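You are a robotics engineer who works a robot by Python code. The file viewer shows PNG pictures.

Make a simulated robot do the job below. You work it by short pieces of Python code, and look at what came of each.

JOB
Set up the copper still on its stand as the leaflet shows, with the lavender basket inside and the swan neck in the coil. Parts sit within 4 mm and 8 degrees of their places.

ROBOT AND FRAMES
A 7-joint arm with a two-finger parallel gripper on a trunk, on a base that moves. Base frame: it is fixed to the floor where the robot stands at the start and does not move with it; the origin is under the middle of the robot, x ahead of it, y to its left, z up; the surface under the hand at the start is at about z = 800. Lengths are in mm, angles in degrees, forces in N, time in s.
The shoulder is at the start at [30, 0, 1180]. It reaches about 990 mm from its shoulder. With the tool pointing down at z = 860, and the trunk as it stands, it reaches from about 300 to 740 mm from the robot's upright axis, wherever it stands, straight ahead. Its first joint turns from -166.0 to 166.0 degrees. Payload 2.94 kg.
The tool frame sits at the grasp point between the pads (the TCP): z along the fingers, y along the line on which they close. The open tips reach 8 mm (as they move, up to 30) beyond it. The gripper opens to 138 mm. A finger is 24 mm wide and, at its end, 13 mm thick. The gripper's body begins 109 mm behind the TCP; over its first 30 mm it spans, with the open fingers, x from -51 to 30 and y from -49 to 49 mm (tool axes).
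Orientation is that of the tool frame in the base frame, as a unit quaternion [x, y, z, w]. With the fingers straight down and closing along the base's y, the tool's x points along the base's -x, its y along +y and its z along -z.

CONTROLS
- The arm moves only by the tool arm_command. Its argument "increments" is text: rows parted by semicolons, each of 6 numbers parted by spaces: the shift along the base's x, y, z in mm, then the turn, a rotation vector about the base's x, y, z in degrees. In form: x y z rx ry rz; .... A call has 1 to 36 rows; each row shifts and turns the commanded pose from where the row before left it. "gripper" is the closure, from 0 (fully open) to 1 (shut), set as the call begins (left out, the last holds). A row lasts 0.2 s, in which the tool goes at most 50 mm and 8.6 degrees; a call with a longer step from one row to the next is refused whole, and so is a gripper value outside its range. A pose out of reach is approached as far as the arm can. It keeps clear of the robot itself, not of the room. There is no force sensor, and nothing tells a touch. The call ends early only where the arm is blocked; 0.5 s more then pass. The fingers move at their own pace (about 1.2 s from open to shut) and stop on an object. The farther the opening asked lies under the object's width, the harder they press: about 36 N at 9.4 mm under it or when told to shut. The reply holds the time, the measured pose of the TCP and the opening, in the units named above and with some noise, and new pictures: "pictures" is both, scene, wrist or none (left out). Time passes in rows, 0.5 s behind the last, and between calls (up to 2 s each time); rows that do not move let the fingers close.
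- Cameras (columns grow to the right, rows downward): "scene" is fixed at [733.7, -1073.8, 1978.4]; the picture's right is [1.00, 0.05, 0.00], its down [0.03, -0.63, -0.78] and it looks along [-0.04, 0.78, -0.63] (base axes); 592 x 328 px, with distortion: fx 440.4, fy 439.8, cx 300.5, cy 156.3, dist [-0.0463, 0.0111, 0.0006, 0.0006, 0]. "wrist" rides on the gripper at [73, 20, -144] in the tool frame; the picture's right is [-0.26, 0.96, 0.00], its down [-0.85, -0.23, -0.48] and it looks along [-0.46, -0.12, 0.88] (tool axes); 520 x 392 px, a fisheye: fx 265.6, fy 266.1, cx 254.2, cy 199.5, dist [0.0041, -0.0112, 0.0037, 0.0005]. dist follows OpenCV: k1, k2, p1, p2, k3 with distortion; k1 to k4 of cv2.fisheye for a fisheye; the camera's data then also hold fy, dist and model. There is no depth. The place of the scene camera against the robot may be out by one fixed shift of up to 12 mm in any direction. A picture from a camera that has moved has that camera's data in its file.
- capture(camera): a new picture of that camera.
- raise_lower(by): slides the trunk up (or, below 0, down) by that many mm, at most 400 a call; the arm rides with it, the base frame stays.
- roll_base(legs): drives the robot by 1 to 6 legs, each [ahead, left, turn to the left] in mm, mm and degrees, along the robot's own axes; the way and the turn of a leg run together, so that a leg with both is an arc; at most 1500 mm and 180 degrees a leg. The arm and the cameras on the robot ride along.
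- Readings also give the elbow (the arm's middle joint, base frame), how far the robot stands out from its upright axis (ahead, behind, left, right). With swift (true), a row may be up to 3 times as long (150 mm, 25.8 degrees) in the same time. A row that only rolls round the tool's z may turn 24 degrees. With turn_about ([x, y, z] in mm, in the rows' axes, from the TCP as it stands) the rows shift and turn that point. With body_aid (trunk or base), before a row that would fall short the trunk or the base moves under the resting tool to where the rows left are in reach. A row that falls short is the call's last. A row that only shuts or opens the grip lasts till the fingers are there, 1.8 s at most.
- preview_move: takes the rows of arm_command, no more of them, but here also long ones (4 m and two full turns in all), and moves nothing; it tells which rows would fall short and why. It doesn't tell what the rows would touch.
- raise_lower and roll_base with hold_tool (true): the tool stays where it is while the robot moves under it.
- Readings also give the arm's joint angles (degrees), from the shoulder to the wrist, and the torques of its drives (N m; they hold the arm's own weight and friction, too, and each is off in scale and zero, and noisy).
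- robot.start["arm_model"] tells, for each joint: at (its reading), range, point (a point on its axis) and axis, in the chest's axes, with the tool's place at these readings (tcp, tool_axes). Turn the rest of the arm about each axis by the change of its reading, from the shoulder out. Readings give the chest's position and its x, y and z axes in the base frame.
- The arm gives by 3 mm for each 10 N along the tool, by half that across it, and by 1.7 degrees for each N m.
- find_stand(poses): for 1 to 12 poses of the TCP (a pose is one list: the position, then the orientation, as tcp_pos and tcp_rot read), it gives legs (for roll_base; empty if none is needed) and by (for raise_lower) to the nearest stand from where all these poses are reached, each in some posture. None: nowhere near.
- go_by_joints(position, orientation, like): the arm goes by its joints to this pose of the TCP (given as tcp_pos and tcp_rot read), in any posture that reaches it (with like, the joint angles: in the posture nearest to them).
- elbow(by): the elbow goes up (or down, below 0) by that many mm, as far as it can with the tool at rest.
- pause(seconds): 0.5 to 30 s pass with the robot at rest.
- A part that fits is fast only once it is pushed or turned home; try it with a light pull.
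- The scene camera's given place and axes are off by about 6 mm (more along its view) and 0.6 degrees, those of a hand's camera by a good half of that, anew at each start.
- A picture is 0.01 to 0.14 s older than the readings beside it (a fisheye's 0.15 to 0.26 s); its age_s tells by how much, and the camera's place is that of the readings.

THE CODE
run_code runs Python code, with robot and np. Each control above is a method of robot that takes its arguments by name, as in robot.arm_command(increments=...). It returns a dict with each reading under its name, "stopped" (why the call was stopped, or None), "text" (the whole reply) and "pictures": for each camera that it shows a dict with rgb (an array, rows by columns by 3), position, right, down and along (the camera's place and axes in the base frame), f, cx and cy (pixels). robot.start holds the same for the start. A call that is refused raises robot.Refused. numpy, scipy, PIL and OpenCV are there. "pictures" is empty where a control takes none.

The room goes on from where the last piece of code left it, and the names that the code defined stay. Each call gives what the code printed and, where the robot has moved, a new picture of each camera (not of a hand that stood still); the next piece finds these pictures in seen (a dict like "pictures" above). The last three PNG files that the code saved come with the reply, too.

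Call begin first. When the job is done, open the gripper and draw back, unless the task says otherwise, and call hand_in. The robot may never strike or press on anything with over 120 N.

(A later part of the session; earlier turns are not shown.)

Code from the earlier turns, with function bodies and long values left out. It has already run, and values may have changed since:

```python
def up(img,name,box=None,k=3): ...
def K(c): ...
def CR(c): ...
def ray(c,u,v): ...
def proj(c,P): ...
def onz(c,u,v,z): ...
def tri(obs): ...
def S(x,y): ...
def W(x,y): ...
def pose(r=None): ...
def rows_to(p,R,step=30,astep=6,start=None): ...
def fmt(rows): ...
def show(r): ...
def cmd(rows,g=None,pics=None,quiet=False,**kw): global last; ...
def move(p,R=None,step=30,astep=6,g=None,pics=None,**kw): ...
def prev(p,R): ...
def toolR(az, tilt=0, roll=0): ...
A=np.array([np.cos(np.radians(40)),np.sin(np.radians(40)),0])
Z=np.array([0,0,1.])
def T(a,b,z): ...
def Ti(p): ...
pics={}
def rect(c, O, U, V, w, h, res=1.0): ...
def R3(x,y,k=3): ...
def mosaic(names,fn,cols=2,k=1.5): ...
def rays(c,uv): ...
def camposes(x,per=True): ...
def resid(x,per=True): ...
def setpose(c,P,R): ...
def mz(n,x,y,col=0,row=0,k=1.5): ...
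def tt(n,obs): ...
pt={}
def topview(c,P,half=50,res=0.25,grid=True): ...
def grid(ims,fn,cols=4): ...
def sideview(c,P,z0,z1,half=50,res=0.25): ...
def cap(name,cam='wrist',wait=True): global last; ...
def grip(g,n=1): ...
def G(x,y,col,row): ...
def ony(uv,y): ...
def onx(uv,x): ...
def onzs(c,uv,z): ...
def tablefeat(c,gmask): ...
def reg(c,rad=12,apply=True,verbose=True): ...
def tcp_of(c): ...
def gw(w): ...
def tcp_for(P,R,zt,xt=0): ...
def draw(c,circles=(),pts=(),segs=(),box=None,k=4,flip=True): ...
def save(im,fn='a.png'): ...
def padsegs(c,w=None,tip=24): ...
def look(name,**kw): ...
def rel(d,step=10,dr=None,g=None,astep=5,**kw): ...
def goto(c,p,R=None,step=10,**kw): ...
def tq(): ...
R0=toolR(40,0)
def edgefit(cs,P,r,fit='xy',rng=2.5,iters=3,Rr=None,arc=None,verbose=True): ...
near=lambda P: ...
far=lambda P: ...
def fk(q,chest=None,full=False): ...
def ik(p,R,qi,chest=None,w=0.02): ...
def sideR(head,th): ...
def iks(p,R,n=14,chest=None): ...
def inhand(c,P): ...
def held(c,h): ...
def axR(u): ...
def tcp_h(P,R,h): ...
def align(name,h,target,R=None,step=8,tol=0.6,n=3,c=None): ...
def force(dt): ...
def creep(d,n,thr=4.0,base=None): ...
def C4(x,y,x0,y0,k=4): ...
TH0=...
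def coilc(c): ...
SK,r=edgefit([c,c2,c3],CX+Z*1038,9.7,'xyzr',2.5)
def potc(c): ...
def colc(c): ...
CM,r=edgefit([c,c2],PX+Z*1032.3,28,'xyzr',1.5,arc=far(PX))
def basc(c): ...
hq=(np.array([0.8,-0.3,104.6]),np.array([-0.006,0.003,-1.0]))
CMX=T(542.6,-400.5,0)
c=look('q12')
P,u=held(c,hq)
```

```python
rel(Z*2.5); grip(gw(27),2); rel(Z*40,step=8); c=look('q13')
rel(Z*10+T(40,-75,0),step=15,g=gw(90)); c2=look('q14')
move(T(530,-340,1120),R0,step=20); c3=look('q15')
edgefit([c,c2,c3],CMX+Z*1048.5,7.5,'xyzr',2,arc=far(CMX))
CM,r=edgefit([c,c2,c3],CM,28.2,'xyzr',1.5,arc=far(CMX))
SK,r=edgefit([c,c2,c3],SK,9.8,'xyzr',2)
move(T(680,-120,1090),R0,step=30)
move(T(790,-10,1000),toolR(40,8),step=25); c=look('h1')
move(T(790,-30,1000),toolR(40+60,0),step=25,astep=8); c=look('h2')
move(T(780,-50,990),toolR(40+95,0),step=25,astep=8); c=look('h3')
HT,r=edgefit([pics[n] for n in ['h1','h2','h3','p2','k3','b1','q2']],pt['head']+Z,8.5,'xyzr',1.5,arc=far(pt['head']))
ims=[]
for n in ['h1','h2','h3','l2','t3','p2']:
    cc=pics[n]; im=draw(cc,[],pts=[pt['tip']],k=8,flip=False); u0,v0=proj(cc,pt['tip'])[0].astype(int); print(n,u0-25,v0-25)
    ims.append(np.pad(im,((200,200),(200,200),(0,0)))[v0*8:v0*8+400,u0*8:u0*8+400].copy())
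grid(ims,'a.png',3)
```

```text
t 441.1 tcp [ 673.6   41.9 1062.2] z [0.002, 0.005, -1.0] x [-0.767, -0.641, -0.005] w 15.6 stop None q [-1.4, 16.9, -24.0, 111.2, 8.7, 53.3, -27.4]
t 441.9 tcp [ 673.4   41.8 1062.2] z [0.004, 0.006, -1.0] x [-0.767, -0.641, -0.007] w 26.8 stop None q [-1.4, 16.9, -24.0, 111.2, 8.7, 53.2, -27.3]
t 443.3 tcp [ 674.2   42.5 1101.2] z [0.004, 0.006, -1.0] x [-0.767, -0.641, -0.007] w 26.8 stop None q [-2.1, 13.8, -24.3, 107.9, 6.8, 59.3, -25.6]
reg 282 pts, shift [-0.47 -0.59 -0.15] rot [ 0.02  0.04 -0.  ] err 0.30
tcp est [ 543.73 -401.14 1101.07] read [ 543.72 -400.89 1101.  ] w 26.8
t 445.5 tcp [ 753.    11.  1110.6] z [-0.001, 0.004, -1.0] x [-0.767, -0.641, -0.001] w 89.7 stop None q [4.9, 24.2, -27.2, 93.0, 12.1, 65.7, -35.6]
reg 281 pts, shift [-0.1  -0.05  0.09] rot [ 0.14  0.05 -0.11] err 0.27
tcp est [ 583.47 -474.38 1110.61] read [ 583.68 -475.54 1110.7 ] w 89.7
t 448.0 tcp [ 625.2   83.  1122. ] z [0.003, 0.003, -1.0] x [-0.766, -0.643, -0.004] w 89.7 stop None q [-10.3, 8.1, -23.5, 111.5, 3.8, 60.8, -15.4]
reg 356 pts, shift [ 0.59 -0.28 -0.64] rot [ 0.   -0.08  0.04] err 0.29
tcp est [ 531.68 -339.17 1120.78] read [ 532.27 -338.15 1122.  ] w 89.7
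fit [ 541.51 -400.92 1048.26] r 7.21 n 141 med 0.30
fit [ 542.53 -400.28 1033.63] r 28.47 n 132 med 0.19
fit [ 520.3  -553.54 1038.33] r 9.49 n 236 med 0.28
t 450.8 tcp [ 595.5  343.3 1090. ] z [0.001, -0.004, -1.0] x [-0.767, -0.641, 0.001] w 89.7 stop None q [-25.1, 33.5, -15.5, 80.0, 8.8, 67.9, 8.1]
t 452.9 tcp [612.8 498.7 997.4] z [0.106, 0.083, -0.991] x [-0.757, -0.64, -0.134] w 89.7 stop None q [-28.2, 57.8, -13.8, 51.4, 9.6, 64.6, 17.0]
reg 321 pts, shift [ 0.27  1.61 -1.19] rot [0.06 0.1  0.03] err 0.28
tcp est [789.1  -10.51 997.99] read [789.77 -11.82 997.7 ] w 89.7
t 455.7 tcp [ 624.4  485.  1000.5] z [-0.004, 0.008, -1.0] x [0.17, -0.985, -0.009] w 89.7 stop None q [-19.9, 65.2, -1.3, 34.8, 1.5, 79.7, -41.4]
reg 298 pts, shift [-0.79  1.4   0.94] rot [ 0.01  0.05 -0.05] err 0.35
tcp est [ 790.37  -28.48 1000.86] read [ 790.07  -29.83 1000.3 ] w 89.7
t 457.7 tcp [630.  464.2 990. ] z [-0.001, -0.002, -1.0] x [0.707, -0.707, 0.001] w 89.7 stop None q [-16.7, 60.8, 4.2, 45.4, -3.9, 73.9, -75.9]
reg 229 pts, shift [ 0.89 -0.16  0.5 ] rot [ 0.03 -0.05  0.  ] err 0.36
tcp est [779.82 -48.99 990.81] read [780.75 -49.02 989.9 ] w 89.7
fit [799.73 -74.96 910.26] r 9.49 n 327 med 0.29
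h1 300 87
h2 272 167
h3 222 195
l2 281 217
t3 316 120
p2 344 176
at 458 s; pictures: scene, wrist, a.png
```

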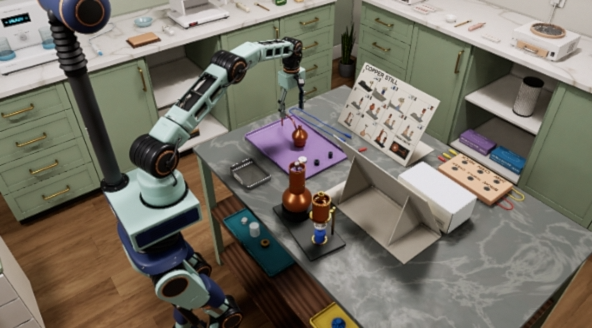

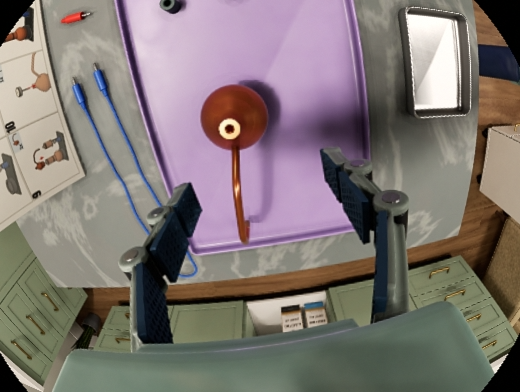

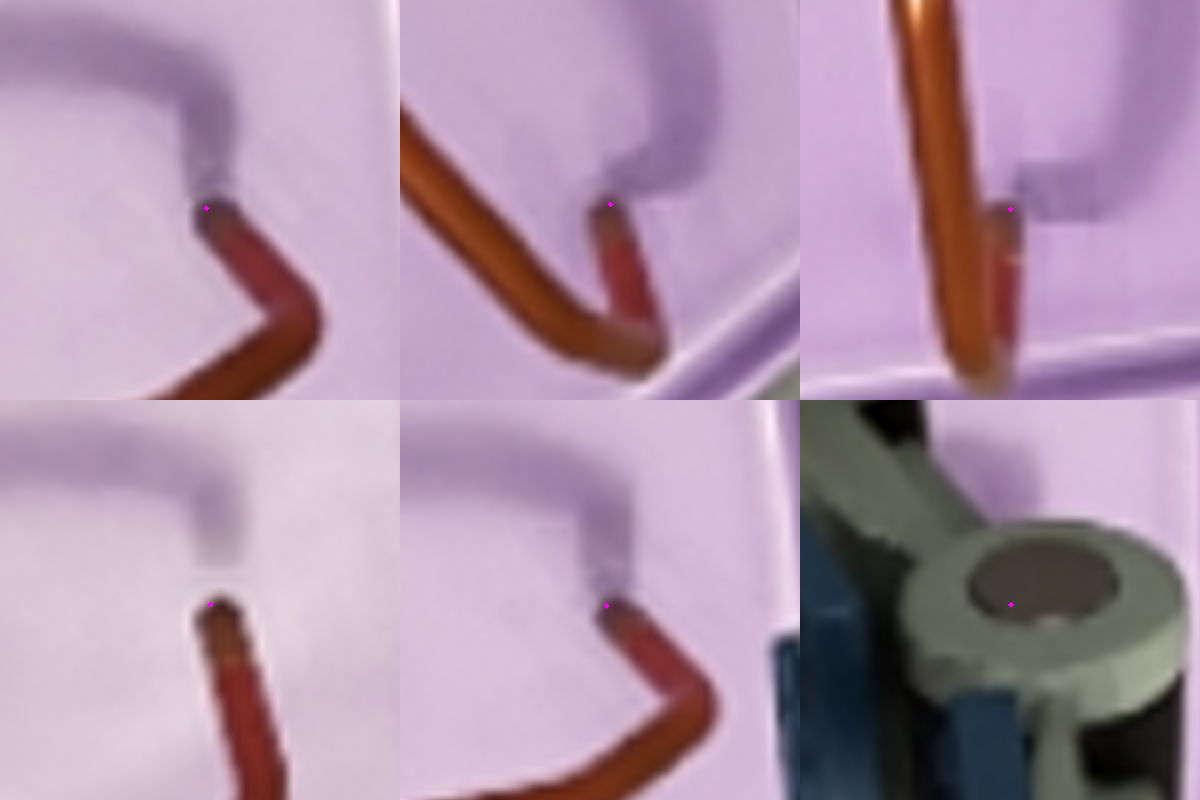

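```python
def E(n,x0,y0,x,y): return (pics[n],x0+(x+.5)/8-.5,y0+(y+.5)/8-.5)
TIP,e=tri([E('h1',300,87,213,215),E('h2',272,167,208,214),E('h3',222,195,204,217),E('l2',281,217,219,214),E('t3',316,120,213,212)]); print(Ti(TIP),e)
HT,r=edgefit([pics[n] for n in ['h1','h2','h3','p2','k3','b1','q2']],HT,8.8,'xyzr',1.2)
v=TIP-HT; print(Ti(v),np.hypot(*v[:2]),np.degrees(np.arctan2(v[1],v[0])))
w=SK-CM; print(Ti(w),np.hypot(*w[:2]),np.degrees(np.arctan2(w[1],w[0])))
nd=v*[1,1,0]/np.hypot(*v[:2])
im=rect(pics['l2'],np.r_[HT[:2],930]+nd*175,-nd,-Z,230,135,0.18); save(im,'a.png')
im=rect(pics['lv2'],np.r_[HT[:2],930]+nd*175,-nd,-Z,230,135,0.18); save(im,'b.png')
```

```text
[815.95  79.29 819.48] [array([0.1, 0.1]), array([0.1, 0. ]), array([0., 0.]), array([-0.2, -0.2]), array([0. , 0.1])]
fit [799.96 -74.95 909.3 ] r 9.19 n 617 med 0.30
[ 15.99 154.24 -89.82] 155.06568191595602 124.08068792831494
[ -22.23 -153.26    4.7 ] 154.86043752623607 -58.25455530350495
at 458 s; pictures: a.png, b.png
```

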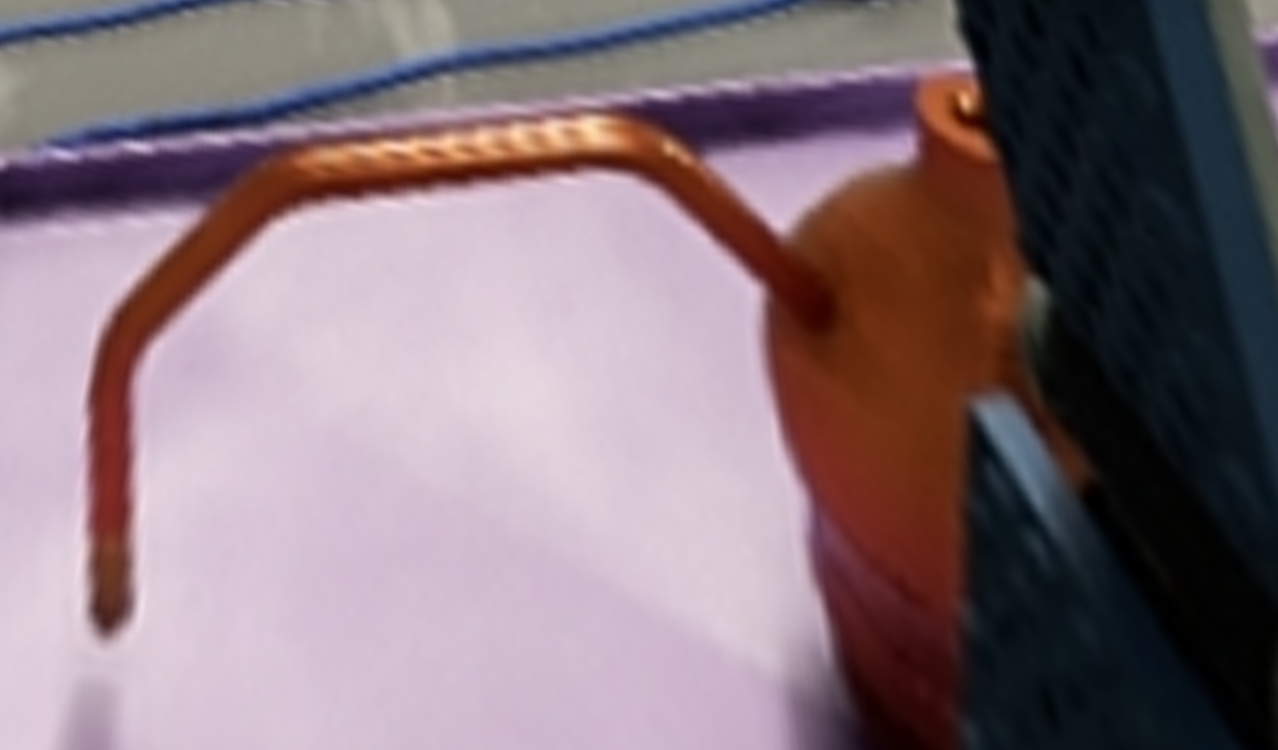

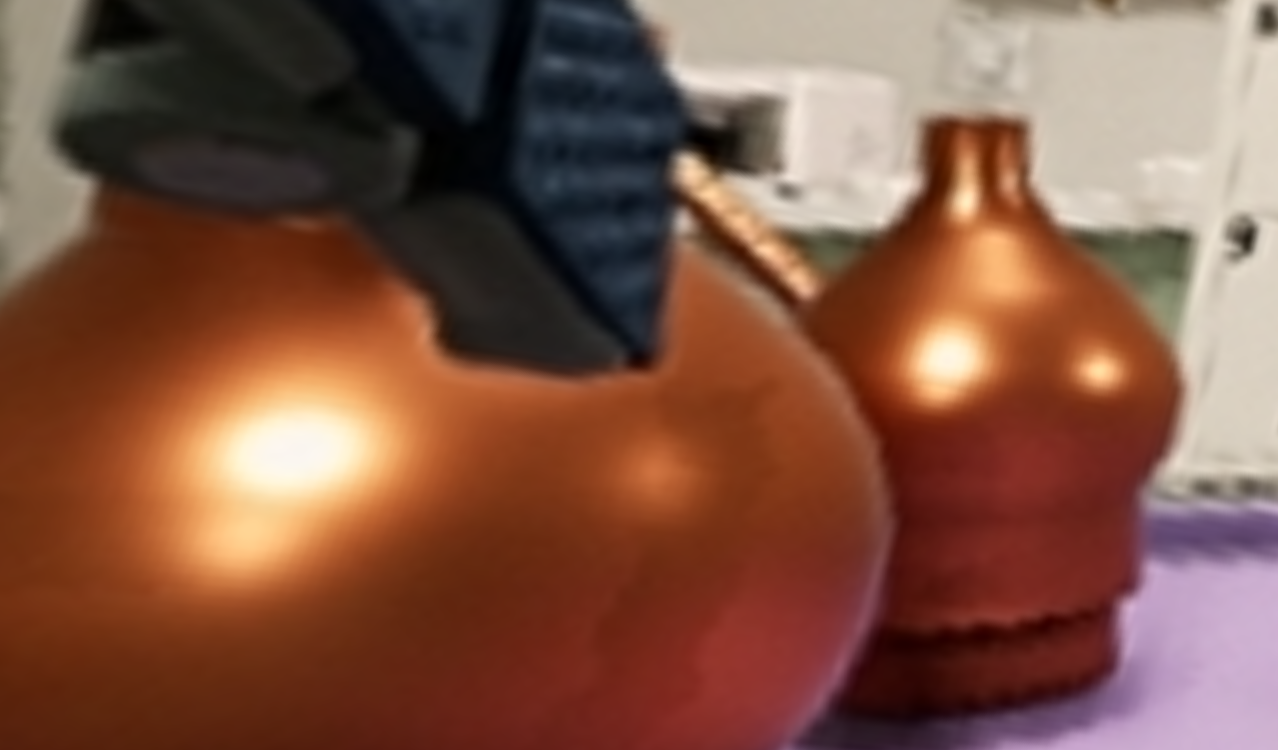

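```python
HT=T(799.9,-75.0,909.3)
Rh=toolR(214.1,0)
move(T(795,-70,1000),toolR(175,0),step=25,astep=8,g=gw(34))
prev(np.r_[HT[:2],960],Rh)
move(np.r_[HT[:2],960],Rh,step=12,astep=8); c=look('h4')
P,r=edgefit(c,HT,9.1,'xyr',1.5)
goto(c,np.r_[HT[:2],934],Rh,step=8); c=look('h5')
P,r=edgefit(c,HT,9.1,'xyr',1.5)
ims=[draw(pics[n],[(HT,9.1),(HT-Z*51,35),(TIP,4)],segs=padsegs(pics[n]),box=(170,130,450,330),k=3) for n in('h4','h5')]
grid(ims,'a.png',2)
```

```text
t 459.9 tcp [655.3 456.9 999.9] z [0.002, -0.0, -1.0] x [0.996, -0.086, 0.002] w 34.2 stop None q [-12.5, 62.8, 11.0, 40.3, -10.1, 77.4, -115.9]
every row is in reach
t 461.3 tcp [659.8 455.5 961.8] z [-0.002, 0.001, -1.0] x [0.828, 0.56, -0.001] w 34.2 stop None q [-10.0, 66.3, 17.1, 40.7, -16.1, 74.4, -153.3]
reg 327 pts, shift [1.17 0.72 0.83] rot [ 0.03  0.08 -0.07] err 0.32
tcp est [799.16 -74.22 961.14] read [798.43 -75.09 961.9 ] w 34.2
fit [799.9  -75.66 909.3 ] r 9.21 n 90 med 0.10
t 463.1 tcp [661.8 456.3 932.9] z [-0.001, 0.004, -1.0] x [0.826, 0.564, 0.001] w 34.2 stop None q [-9.8, 68.3, 16.9, 41.5, -16.4, 71.7, -153.6]
reg 303 pts, shift [ 0.4   2.6  -0.38] rot [ 0.05 -0.01  0.06] err 0.32
tcp est [799.68 -75.13 932.65] read [800.17 -75.5  932.8 ] w 34.2
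fit [799.95 -75.61 909.3 ] r 9.17 n 90 med 0.10
at 464 s; pictures: scene, wrist, a.png
```

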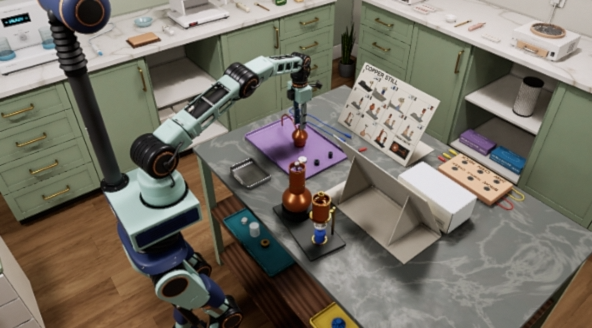

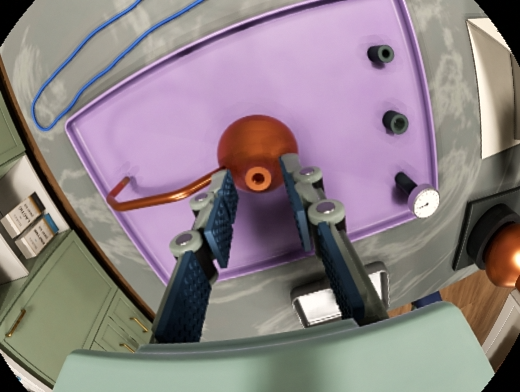

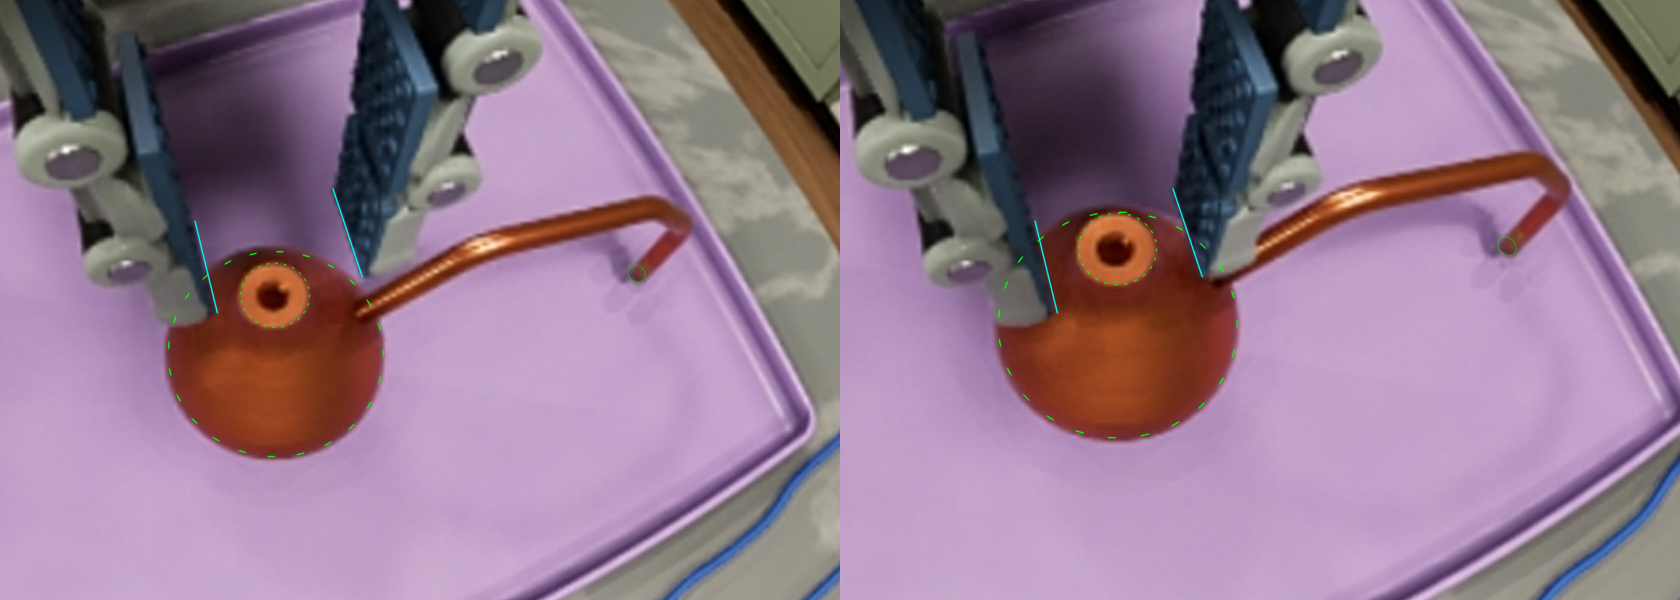

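```python
HT=T(799.9,-75.4,909.3)
goto(c,np.r_[HT[:2],922.5],Rh,step=4); c=look('h6')
grip(gw(7),2); c=look('h7')
hh=inhand(c,HT-Z*102.5); htip=inhand(c,TIP); print(hh,htip)
rel(Z*12,step=3); c=look('h8')
rel(Z*40,step=10); c=look('h9')
def hdc(c):
    P,u=held(c,hh); Rr=axR(u); G=(0,255,0); Q,_=held(c,htip)
    return [(P+u*102.5,9.1,G,Rr),(P+u*51,35,G,Rr),(Q,4,G,Rr)]
grid([draw(pics[n],hdc(pics[n]),box=(200,160,440,300),k=3) for n in('h6','h7','h8','h9')],'a.png',2)
```

```text
t 464.4 tcp [662.7 457.  924.1] z [-0.0, -0.006, -1.0] x [0.83, 0.558, -0.004] w 34.2 stop None q [-10.3, 69.9, 16.6, 39.8, -16.6, 72.2, -153.1]
reg 279 pts, shift [1.2  1.24 0.89] rot [ 0.05 -0.01 -0.  ] err 0.33
tcp est [800.75 -74.38 923.32] read [801.48 -75.82 924.4 ] w 34.2
t 465.9 tcp [662.8 457.  924.5] z [0.001, -0.004, -1.0] x [0.83, 0.558, -0.001] w 17.6 stop None q [-10.3, 69.8, 16.6, 39.9, -16.6, 72.1, -153.1]
reg 277 pts, shift [1.19 1.09 1.01] rot [ 0.09 -0.02 -0.  ] err 0.33
tcp est [800.74 -74.55 923.52] read [801.41 -75.89 924.5 ] w 17.6
(array([ -0.44,   0.57, 116.72]), array([-0.,  0., -1.])) (array([  -1.03, -154.91,  103.56]), array([-0.,  0., -1.]))
t 467.7 tcp [662.4 457.  935.1] z [0.001, -0.004, -1.0] x [0.83, 0.558, -0.001] w 17.6 stop None q [-10.3, 68.8, 16.7, 40.1, -16.5, 73.0, -153.0]
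reg 300 pts, shift [ 0.15  2.51 -0.15] rot [0.15 0.11 0.04] err 0.33
tcp est [800.58 -74.32 934.94] read [801.3  -75.41 935.  ] w 17.6
t 469.4 tcp [661.9 455.7 976.7] z [0.001, -0.004, -1.0] x [0.83, 0.558, -0.001] w 17.6 stop None q [-10.3, 66.1, 17.1, 38.7, -16.2, 77.1, -153.4]
reg 304 pts, shift [0.2  1.93 0.42] rot [ 0.14  0.   -0.06] err 0.32
tcp est [799.63 -74.87 975.96] read [799.98 -76.52 976.4 ] w 17.6
at 470 s; pictures: scene, wrist, a.png
```

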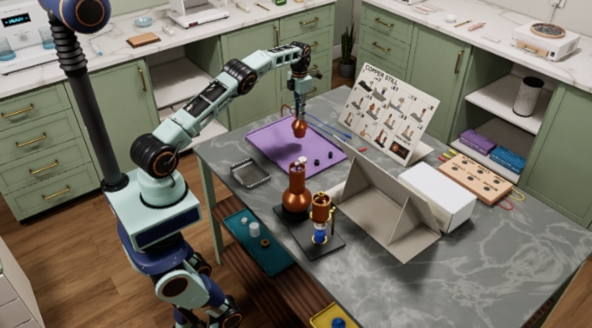

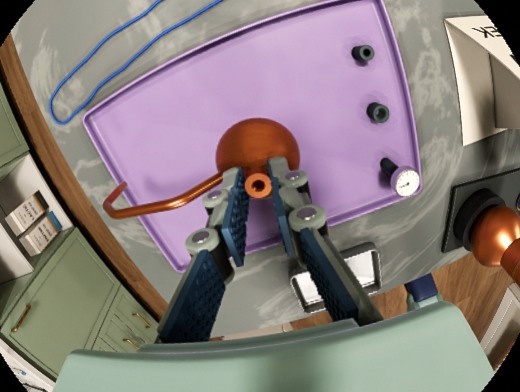

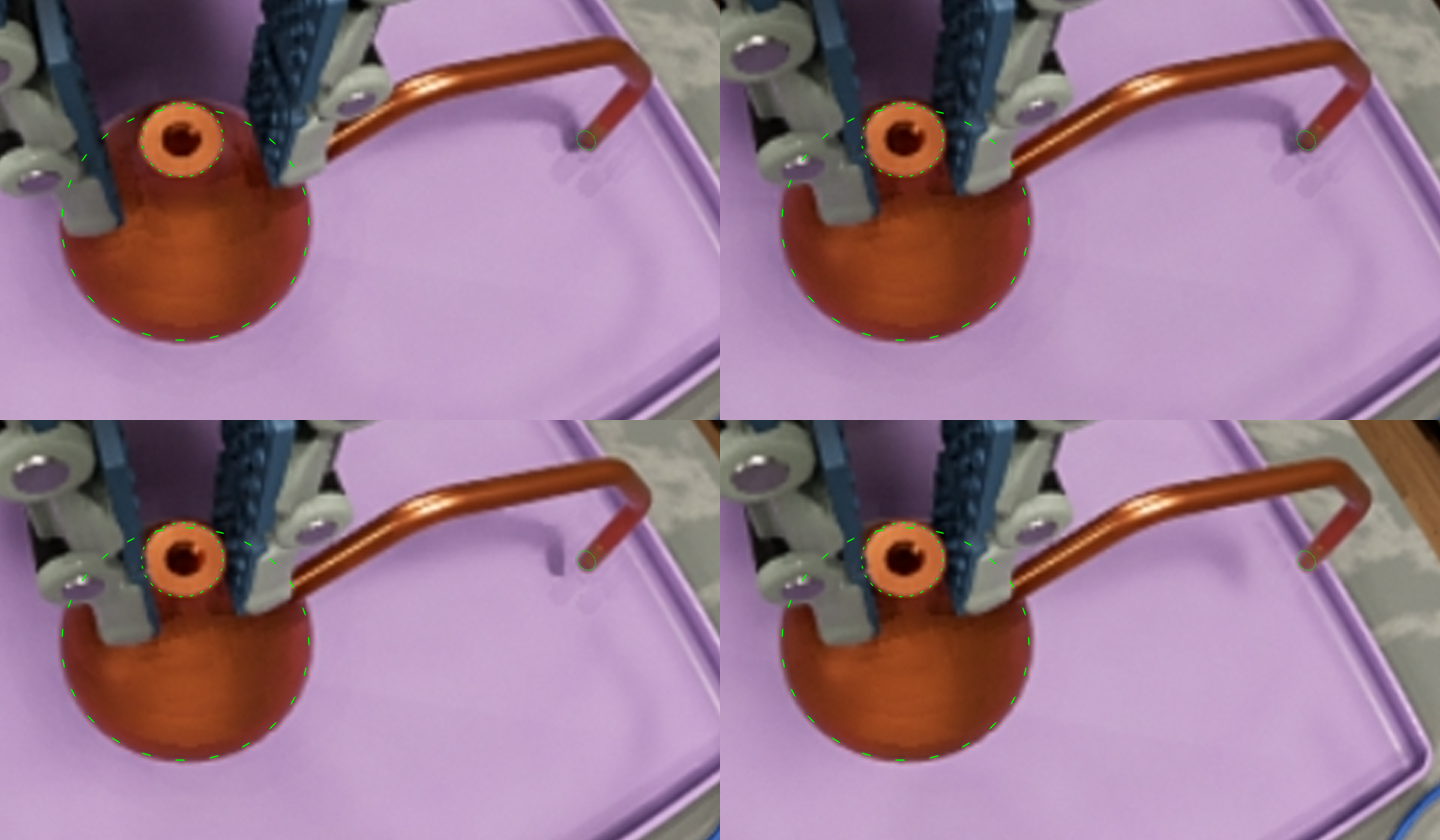

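```python
hh=(hh[0]+[0,-0.35,0],hh[1]); htip=(htip[0]+[0,-0.3,0],htip[1])
rel(Z*70,step=15)
move(T(640,-70,1120),Rh,step=20)
rel([0,0,0],dr=[0,0,-91],astep=5)
rel([0,0,0],dr=[0,0,-91.3],astep=5)
c=look('h10'); save(draw(c,hdc(c),box=(200,160,440,300),k=4),'b.png')
Rh2=tcp_of(c)[1]
goto(c,T(600,-200,1205),step=20)
c=look('h11')
CMX=T(542.5,-400.4,0)
goto(c,tcp_h(CMX+Z*1085,tcp_of(c)[1],hh),step=18)
c=look('h12'); P,u=held(c,hh); Q,_=held(c,htip); print(Ti(P),Ti(u),Ti(Q))
save(draw(c,hdc(c)+[(CM,28.2,(255,255,0)),(SK,9.7,(255,255,0))],box=(200,160,440,330),k=5))
```

```text
t 471.2 tcp [ 661.   456.6 1046.8] z [0.001, -0.004, -1.0] x [0.83, 0.558, -0.001] w 17.6 stop None q [-11.4, 64.5, 17.5, 30.0, -16.0, 87.1, -154.6]
t 473.4 tcp [ 535.5  359.4 1117.8] z [0.001, -0.004, -1.0] x [0.83, 0.558, -0.001] w 17.6 stop None q [-7.8, 29.1, 18.9, 82.6, -9.8, 70.2, -146.7]
t 477.6 tcp [ 536.3  357.2 1117.9] z [-0.005, -0.002, -1.0] x [0.551, -0.834, -0.002] w 17.6 stop None q [-18.7, 27.9, 2.7, 82.9, -1.1, 69.5, -62.7]
t 481.7 tcp [ 535.   358.6 1117.9] z [-0.001, -0.002, -1.0] x [-0.848, -0.531, 0.002] w 17.6 stop None q [-31.8, 28.6, -15.9, 82.9, 8.1, 69.6, 22.2]
reg 367 pts, shift [-0.91 -0.03  1.52] rot [-0.    0.02 -0.04] err 0.32
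tcp est [ 640.59  -69.89 1118.78] read [ 640.35  -69.33 1117.9 ] w 17.6
t 484.5 tcp [ 589.7  232.  1204.6] z [-0.001, 0.002, -1.0] x [-0.847, -0.532, -0.001] w 17.6 stop None q [-23.1, 14.5, -19.5, 89.2, 5.0, 77.2, 10.2]
reg 261 pts, shift [-0.31 -0.27  0.55] rot [0.19 0.03 0.06] err 0.31
tcp est [ 599.82 -201.95 1205.26] read [ 600.86 -201.33 1204.8 ] w 17.6
t 487.8 tcp [ 672.3   42.2 1200.9] z [-0.002, 0.001, -1.0] x [-0.847, -0.532, 0.001] w 17.6 stop None q [-5.8, 9.3, -28.1, 96.8, 4.6, 75.1, -15.9]
reg 303 pts, shift [-0.74  0.04  0.4 ] rot [ 0.04  0.05 -0.05] err 0.30
tcp est [ 543.08 -400.26 1201.45] read [ 542.32 -399.45 1200.9 ] w 17.6
[ 543.51 -400.08 1084.73] [0. 0. 1.] [ 522.76 -554.11 1097.86]
at 488 s; pictures: scene, wrist, b.png, a.png
```

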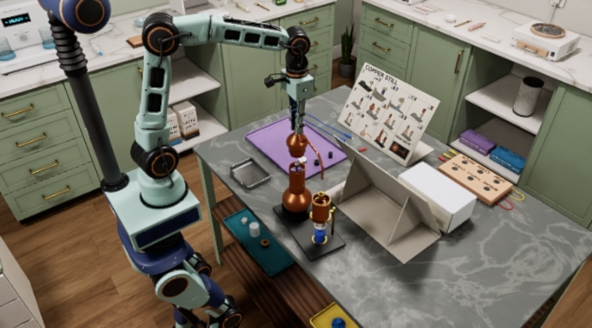

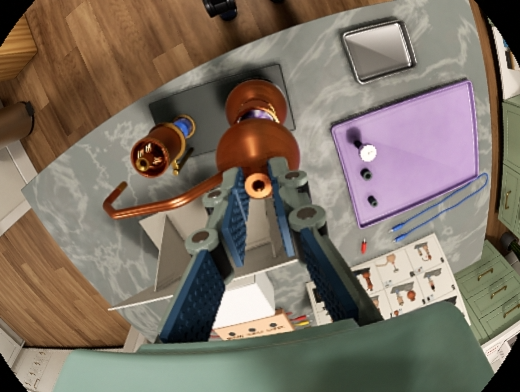

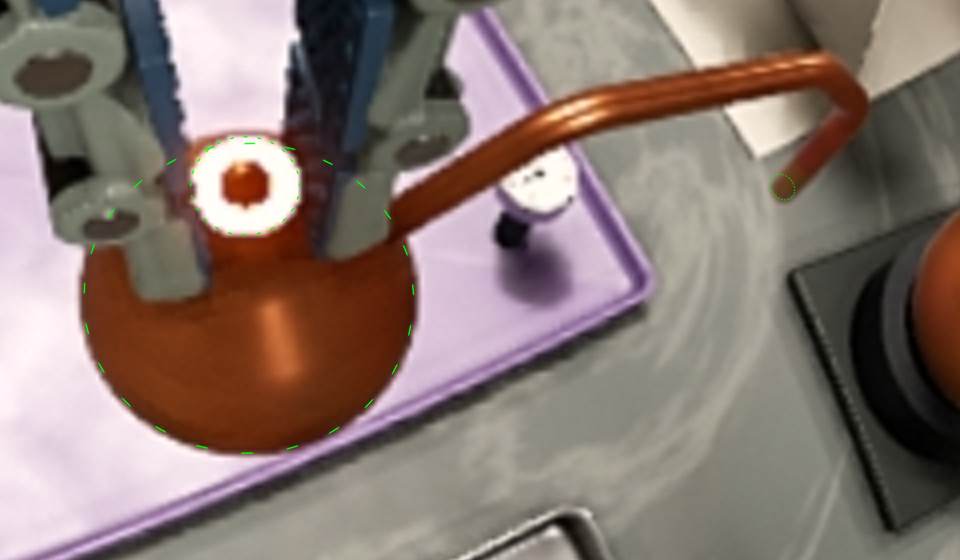

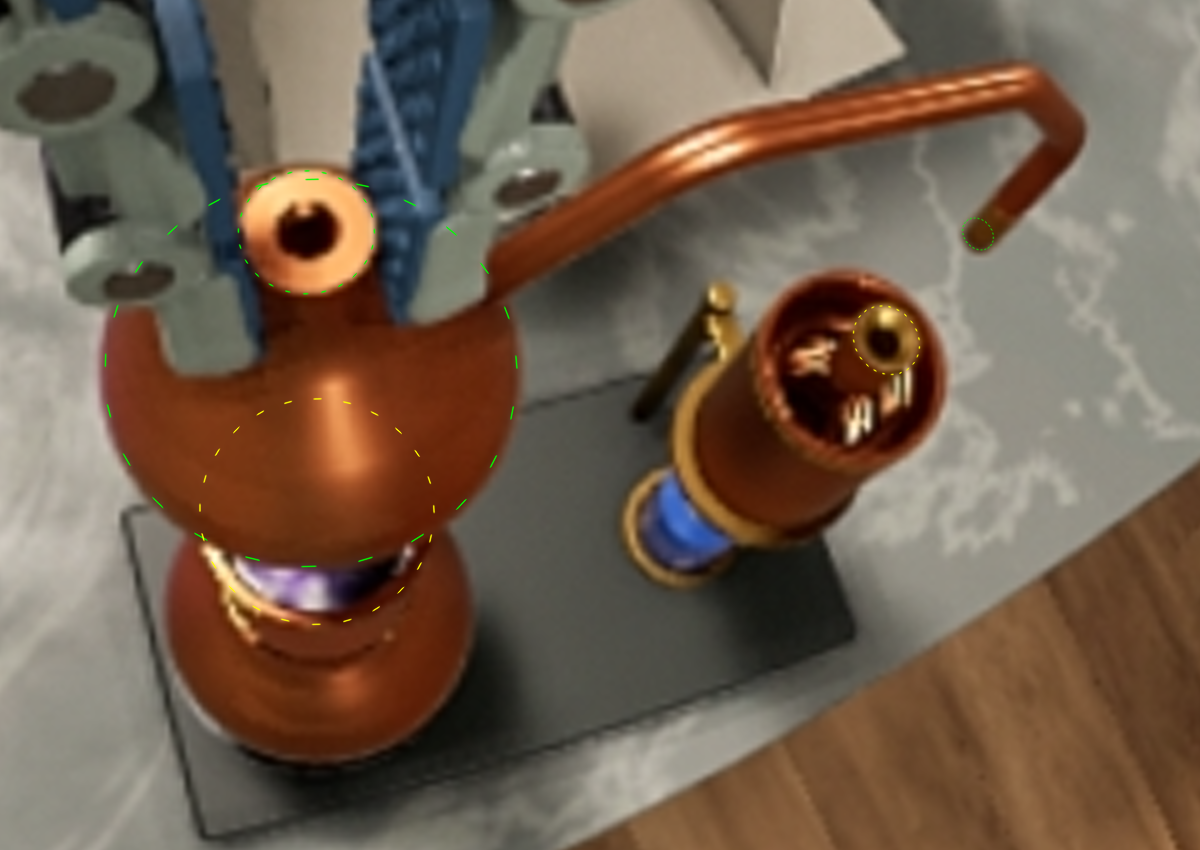

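```python
SK=T(520.5,-553.6,1038.2)
def alignh(name,z,c=None,n=4,step=8):
    for i in range(n+1):
        if c is None: c=look(name)
        P,u=held(c,hh); Q,_=held(c,htip); d=CMX+Z*z-P
        v=Q-P; w=SK-CMX; yaw=np.degrees(np.arctan2(w[1],w[0])-np.arctan2(v[1],v[0]))
        print('  foot err',Ti(d),'tip',Ti(Q),'tip err',Ti(SK-Q)[:2],'yaw %.2f'%yaw,'tilt',np.round(np.degrees(np.cross(u,Z)),2))
        if (np.linalg.norm(d[:2])<0.7 and abs(d[2])<1.5 and np.linalg.norm((SK-Q)[:2])<1.0) or i==n: return c
        rel(d,step,[0,0,yaw if abs(yaw)>0.15 else 0],quiet=True); c=None
c=alignh('h13',1037.5,c)
edgefit(c,SK,9.7,'xyr',1.5)
save(draw(c,hdc(c)+[(CM,28.2,(255,255,0)),(SK,9.7,(255,255,0))],box=(200,160,440,330),k=5))
```

```text
foot err [ -1.01  -0.32 -47.23] tip [ 522.76 -554.11 1097.86] tip err [-2.26  0.51] yaw -0.50 tilt [ 0.23 -0.05  0.  ]
reg 320 pts, shift [ 0.02 -0.94  0.2 ] rot [ 0.03 -0.08 -0.11] err 0.33
tcp est [ 541.9  -399.65 1153.11] read [ 541.45 -398.46 1153.2 ] w 17.6
  foot err [ 0.19 -1.04  1.11] tip [ 520.22 -553.22 1049.37] tip err [ 0.28 -0.38] yaw -0.00 tilt [ 0.19 -0.1   0.  ]
reg 263 pts, shift [-0.52 -0.52 -1.21] rot [ 0.11 -0.02 -0.08] err 0.30
tcp est [ 542.22 -401.45 1154.71] read [ 542.23 -400.02 1154.2 ] w 17.6
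  foot err [-0.15  0.71 -0.49] tip [ 520.56 -554.98 1050.91] tip err [-0.06  1.38] yaw 0.00 tilt [ 0.17 -0.1   0.  ]
reg 290 pts, shift [ 0.15 -0.99 -1.18] rot [-0.01 -0.02  0.06] err 0.31
tcp est [ 541.52 -400.58 1154.02] read [ 541.32 -399.39 1154.  ] w 17.6
  foot err [ 0.57 -0.12  0.2 ] tip [ 519.83 -554.14 1050.27] tip err [0.67 0.54] yaw 0.00 tilt [ 0.19 -0.1   0.  ]
fit [ 520.55 -553.53 1038.2 ] r 9.48 n 82 med 0.19
at 492 s; pictures: scene, wrist, a.png
```

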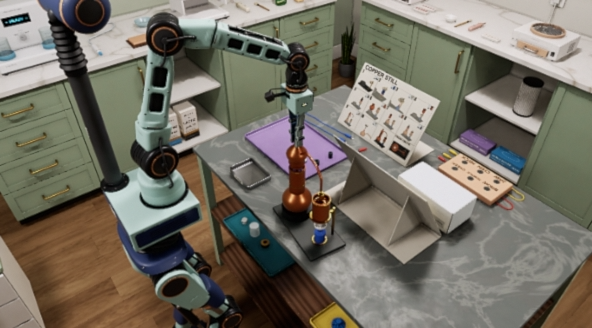

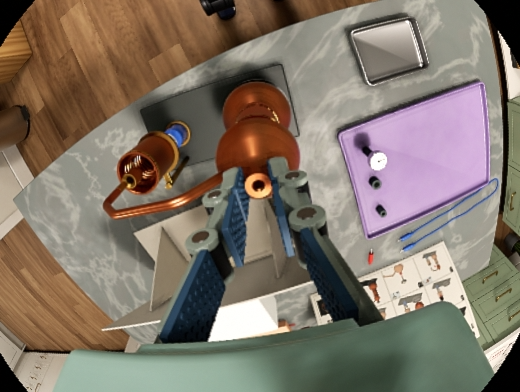

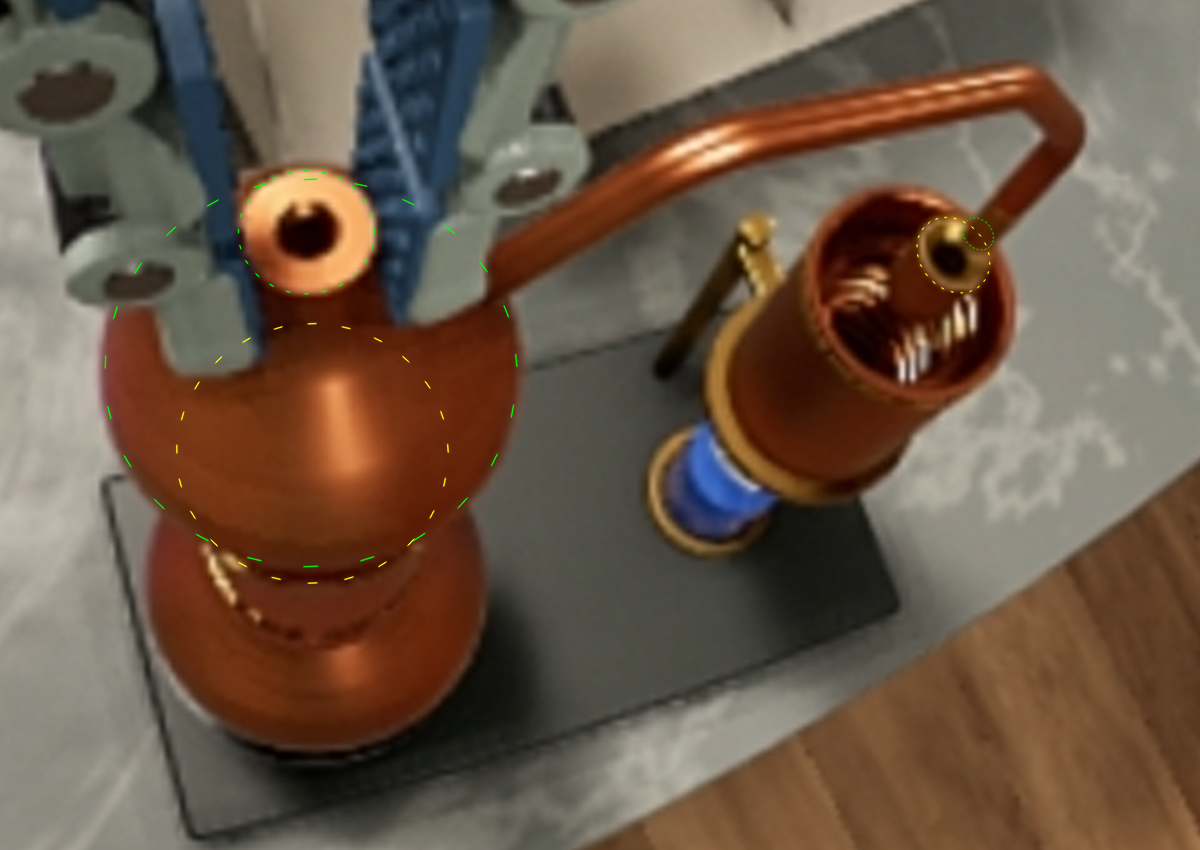

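```python
b=creep(-Z*2,5,thr=3)
c=look('h14'); P,u=held(c,hh); Q,_=held(c,htip); print(Ti(P),Ti(u),Ti(Q))
save(draw(c,hdc(c)+[(SK,9.7,(255,255,0))],box=(350,160,430,240),k=12))
```

```text
0 [ 541.93 -399.91 1152.4 ] F [0. 0. 0.] 17.6
1 [ 541.9  -401.19 1150.7 ] F [ 0.  -0.1  0.4] 17.6
2 [ 542.75 -400.33 1148.1 ] F [-0.1 -0.1  0.1] 17.6
3 [ 540.74 -399.3  1146.4 ] F [ 0.1 -0.1 -0.4] 17.6
4 [ 541.83 -399.56 1145.  ] F [ 0.3 -0.   0.5] 17.6
reg 264 pts, shift [-0.96 -0.25 -0.07] rot [ 0.04  0.01 -0.04] err 0.29
tcp est [ 542.21 -400.91 1143.53] read [ 541.83 -399.56 1145.1 ] w 17.6
[ 542.62 -400.57 1026.81] [0. 0. 1.] [ 520.54 -554.44 1039.73]
at 496 s; pictures: scene, wrist, a.png
```

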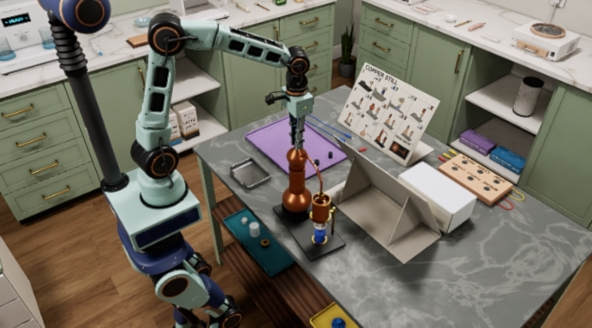

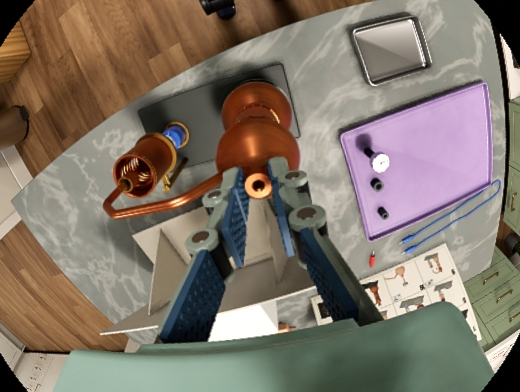

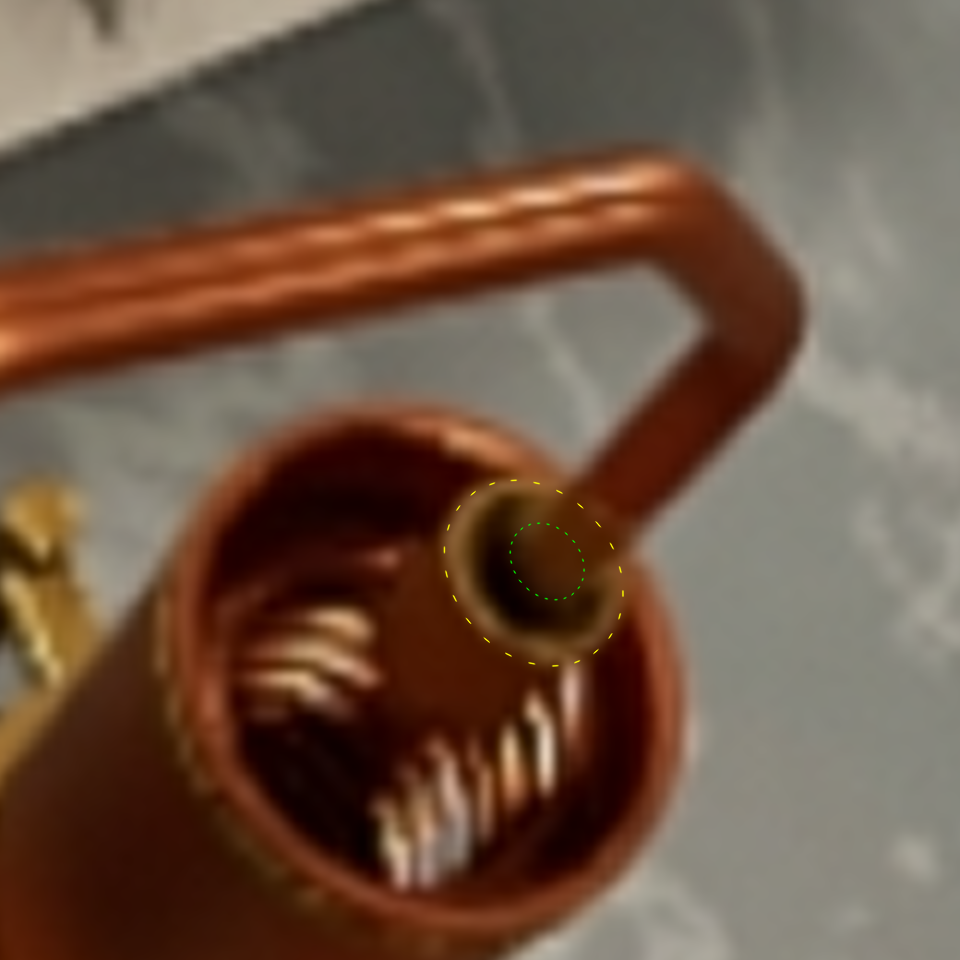

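```python
rel(T(0,0.3,-1.5))
b=creep(-Z*1.7,9,thr=5)
c=look('h15'); P,u=held(c,hh); Q,_=held(c,htip); print(Ti(P),Ti(u),Ti(Q))
save(draw(c,hdc(c)+[(SK,9.7,(255,255,0))],box=(200,160,440,330),k=5))
```

```text
t 496.1 tcp [ 671.8   41.9 1141.7] z [0.002, 0.001, -1.0] x [-0.852, -0.524, -0.002] w 17.6 stop None q [-8.0, 11.7, -30.7, 104.3, 6.5, 65.6, -17.2]
0 [ 541.14 -400.55 1141.6 ] F [0. 0. 0.] 17.6
1 [ 540.61 -400.24 1138.8 ] F [ 0.3 -0.4  0.6] 17.6
2 [ 541.06 -400.48 1138.3 ] F [-0.  -0.  -0.7] 17.6
3 [ 541.73 -400.   1135.  ] F [-0.5  0.3  0.3] 17.6
4 [ 541.98 -400.47 1134.3 ] F [-0.5  0.2  0.3] 17.6
5 [ 541.98 -400.47 1133.9 ] F [-0.1  0.4  0.5] 17.6
6 [ 541.8  -400.06 1133.9 ] F [ 0.6 -0.5  6.5] 17.6
touch
reg 286 pts, shift [0.47 0.58 0.06] rot [-0.03 -0.04 -0.04] err 0.29
tcp est [ 541.61 -400.55 1133.35] read [ 541.82 -400.2  1133.9 ] w 17.6
[ 542.34 -400.63 1016.63] [0. 0. 1.] [ 520.18 -554.45 1030.05]
at 500 s; pictures: scene, wrist, a.png
```

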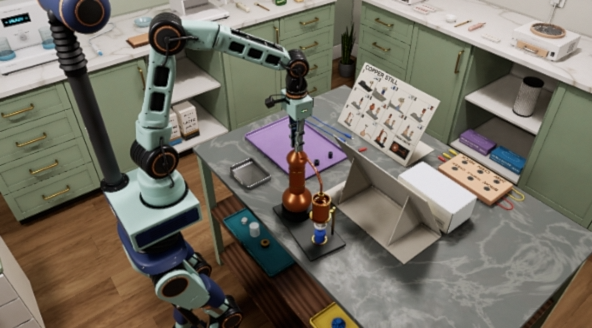

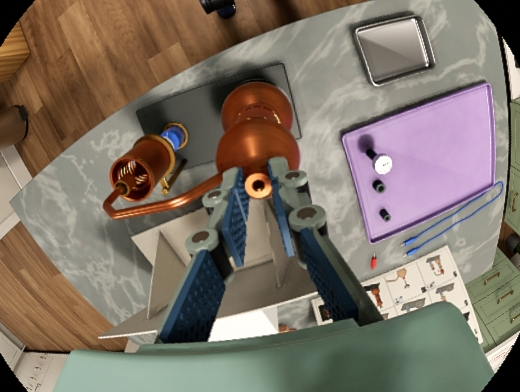

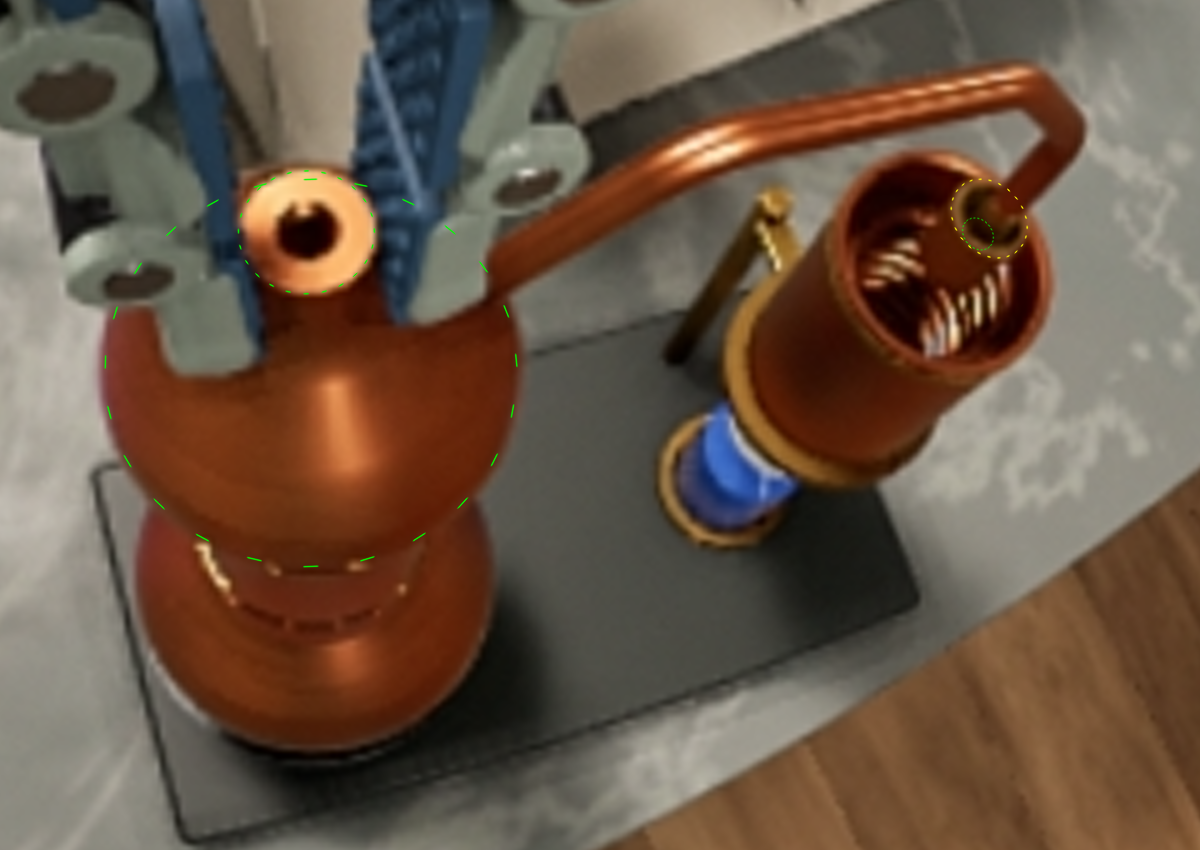

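```python
rel(Z*1.8); grip(gw(34),2); rel(Z*40,step=8); c=look('h16')
move(T(570,-370,1185),toolR(40-7.9,0),step=15,g=gw(52)); c2=look('h17')
move(T(560,-400,1175),toolR(40-7.9,25),step=15); c3=look('h18')
HH,r=edgefit([c,c2,c3],CMX+Z*1119,9.1,'xyzr',1.5)
edgefit([c,c2,c3],HH,4.2,'xyr',1.2)
save(draw(c3,[(HH,9.1),(HH,4.2),(SK,9.7)],box=(180,100,440,360),k=4),'b.png')
Rt_=toolR(40,25)
move(T(590,-260,1190),Rt_,step=25)
move(T(690,-225,1030),Rt_,step=25)
pth=tcp_for(TH0-Z*6,Rt_,17)
move(pth+Z*45,Rt_,step=20); c=look('m1')
TH1,r=edgefit(c,TH0,17,'xyr',1.5,arc=far(TH0))
save(draw(c,[(TH1,17),(TH1-Z*11.5,17),(TH1-Z*65.5,7.5)],segs=padsegs(c),box=(170,130,350,330),k=5))
```

```text
t 500.5 tcp [ 672.5   41.4 1133.9] z [0.002, 0.001, -1.0] x [-0.851, -0.525, -0.002] w 17.6 stop None q [-7.6, 12.3, -30.5, 105.1, 7.0, 64.4, -17.7]
t 501.2 tcp [ 672.8   40.  1132.9] z [0.002, 0.001, -1.0] x [-0.851, -0.525, -0.002] w 33.3 stop None q [-7.6, 12.4, -30.5, 105.2, 7.0, 64.2, -17.8]
t 502.6 tcp [ 670.9   42.  1173.9] z [0.004, 0.001, -1.0] x [-0.851, -0.525, -0.004] w 33.3 stop None q [-8.0, 9.9, -30.5, 101.0, 5.4, 70.3, -16.3]
reg 267 pts, shift [ 0.28 -0.06  0.54] rot [-0.01 -0.04  0.03] err 0.31
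tcp est [ 540.59 -400.17 1172.83] read [ 541.14 -398.98 1173.4 ] w 33.3
t 504.2 tcp [ 675.4   81.8 1184.7] z [0.001, -0.002, -1.0] x [-0.851, -0.525, 0.001] w 52.6 stop None q [-10.1, 12.8, -28.7, 95.6, 6.3, 73.2, -12.2]
reg 294 pts, shift [ 0.35 -0.23 -0.52] rot [-0.01 -0.05  0.08] err 0.30
tcp est [ 570.32 -371.52 1184.42] read [ 569.7  -371.64 1184.6 ] w 52.6
t 506.1 tcp [ 685.5   54.8 1174.8] z [0.357, 0.227, -0.906] x [-0.766, -0.485, -0.423] w 52.6 stop None q [-9.4, -5.1, -29.7, 120.1, 5.1, 40.2, -17.0]
reg 217 pts, shift [ 0.66 -0.09 -0.23] rot [ 0.13 -0.13 -0.02] err 0.23
tcp est [ 560.63 -400.21 1175.35] read [ 560.28 -398.73 1175.1 ] w 52.6
fit [ 543.12 -400.76 1117.46] r 9.42 n 270 med 0.20
fit [ 543.36 -400.78 1117.46] r 3.91 n 238 med 0.20
t 508.2 tcp [ 618.3  180.4 1189.7] z [0.327, 0.267, -0.906] x [-0.698, -0.578, -0.422] w 52.6 stop None q [-16.5, -5.0, -15.6, 118.0, -2.3, 42.0, 1.7]
t 510.2 tcp [ 675.3  270.7 1029.6] z [0.319, 0.277, -0.907] x [-0.693, -0.585, -0.422] w 52.6 stop None q [-13.3, 23.0, -11.0, 112.4, 9.5, 20.2, -4.9]
t 512.1 tcp [674.8 272.1 927.7] z [0.32, 0.27, -0.908] x [-0.697, -0.582, -0.419] w 52.6 stop None q [-9.2, 35.0, -5.6, 114.1, 12.3, 6.4, -7.2]
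reg 134 pts, shift [ 1.36 -0.61 -1.22] rot [-0.01 -0.01  0.02] err 0.33
tcp est [ 693.61 -224.37  927.83] read [ 691.77 -225.39  927.9 ] w 52.6
fit [ 700.38 -224.49  872.51] r 17.03 n 47 med 0.11
at 513 s; pictures: scene, wrist, b.png, a.png
```

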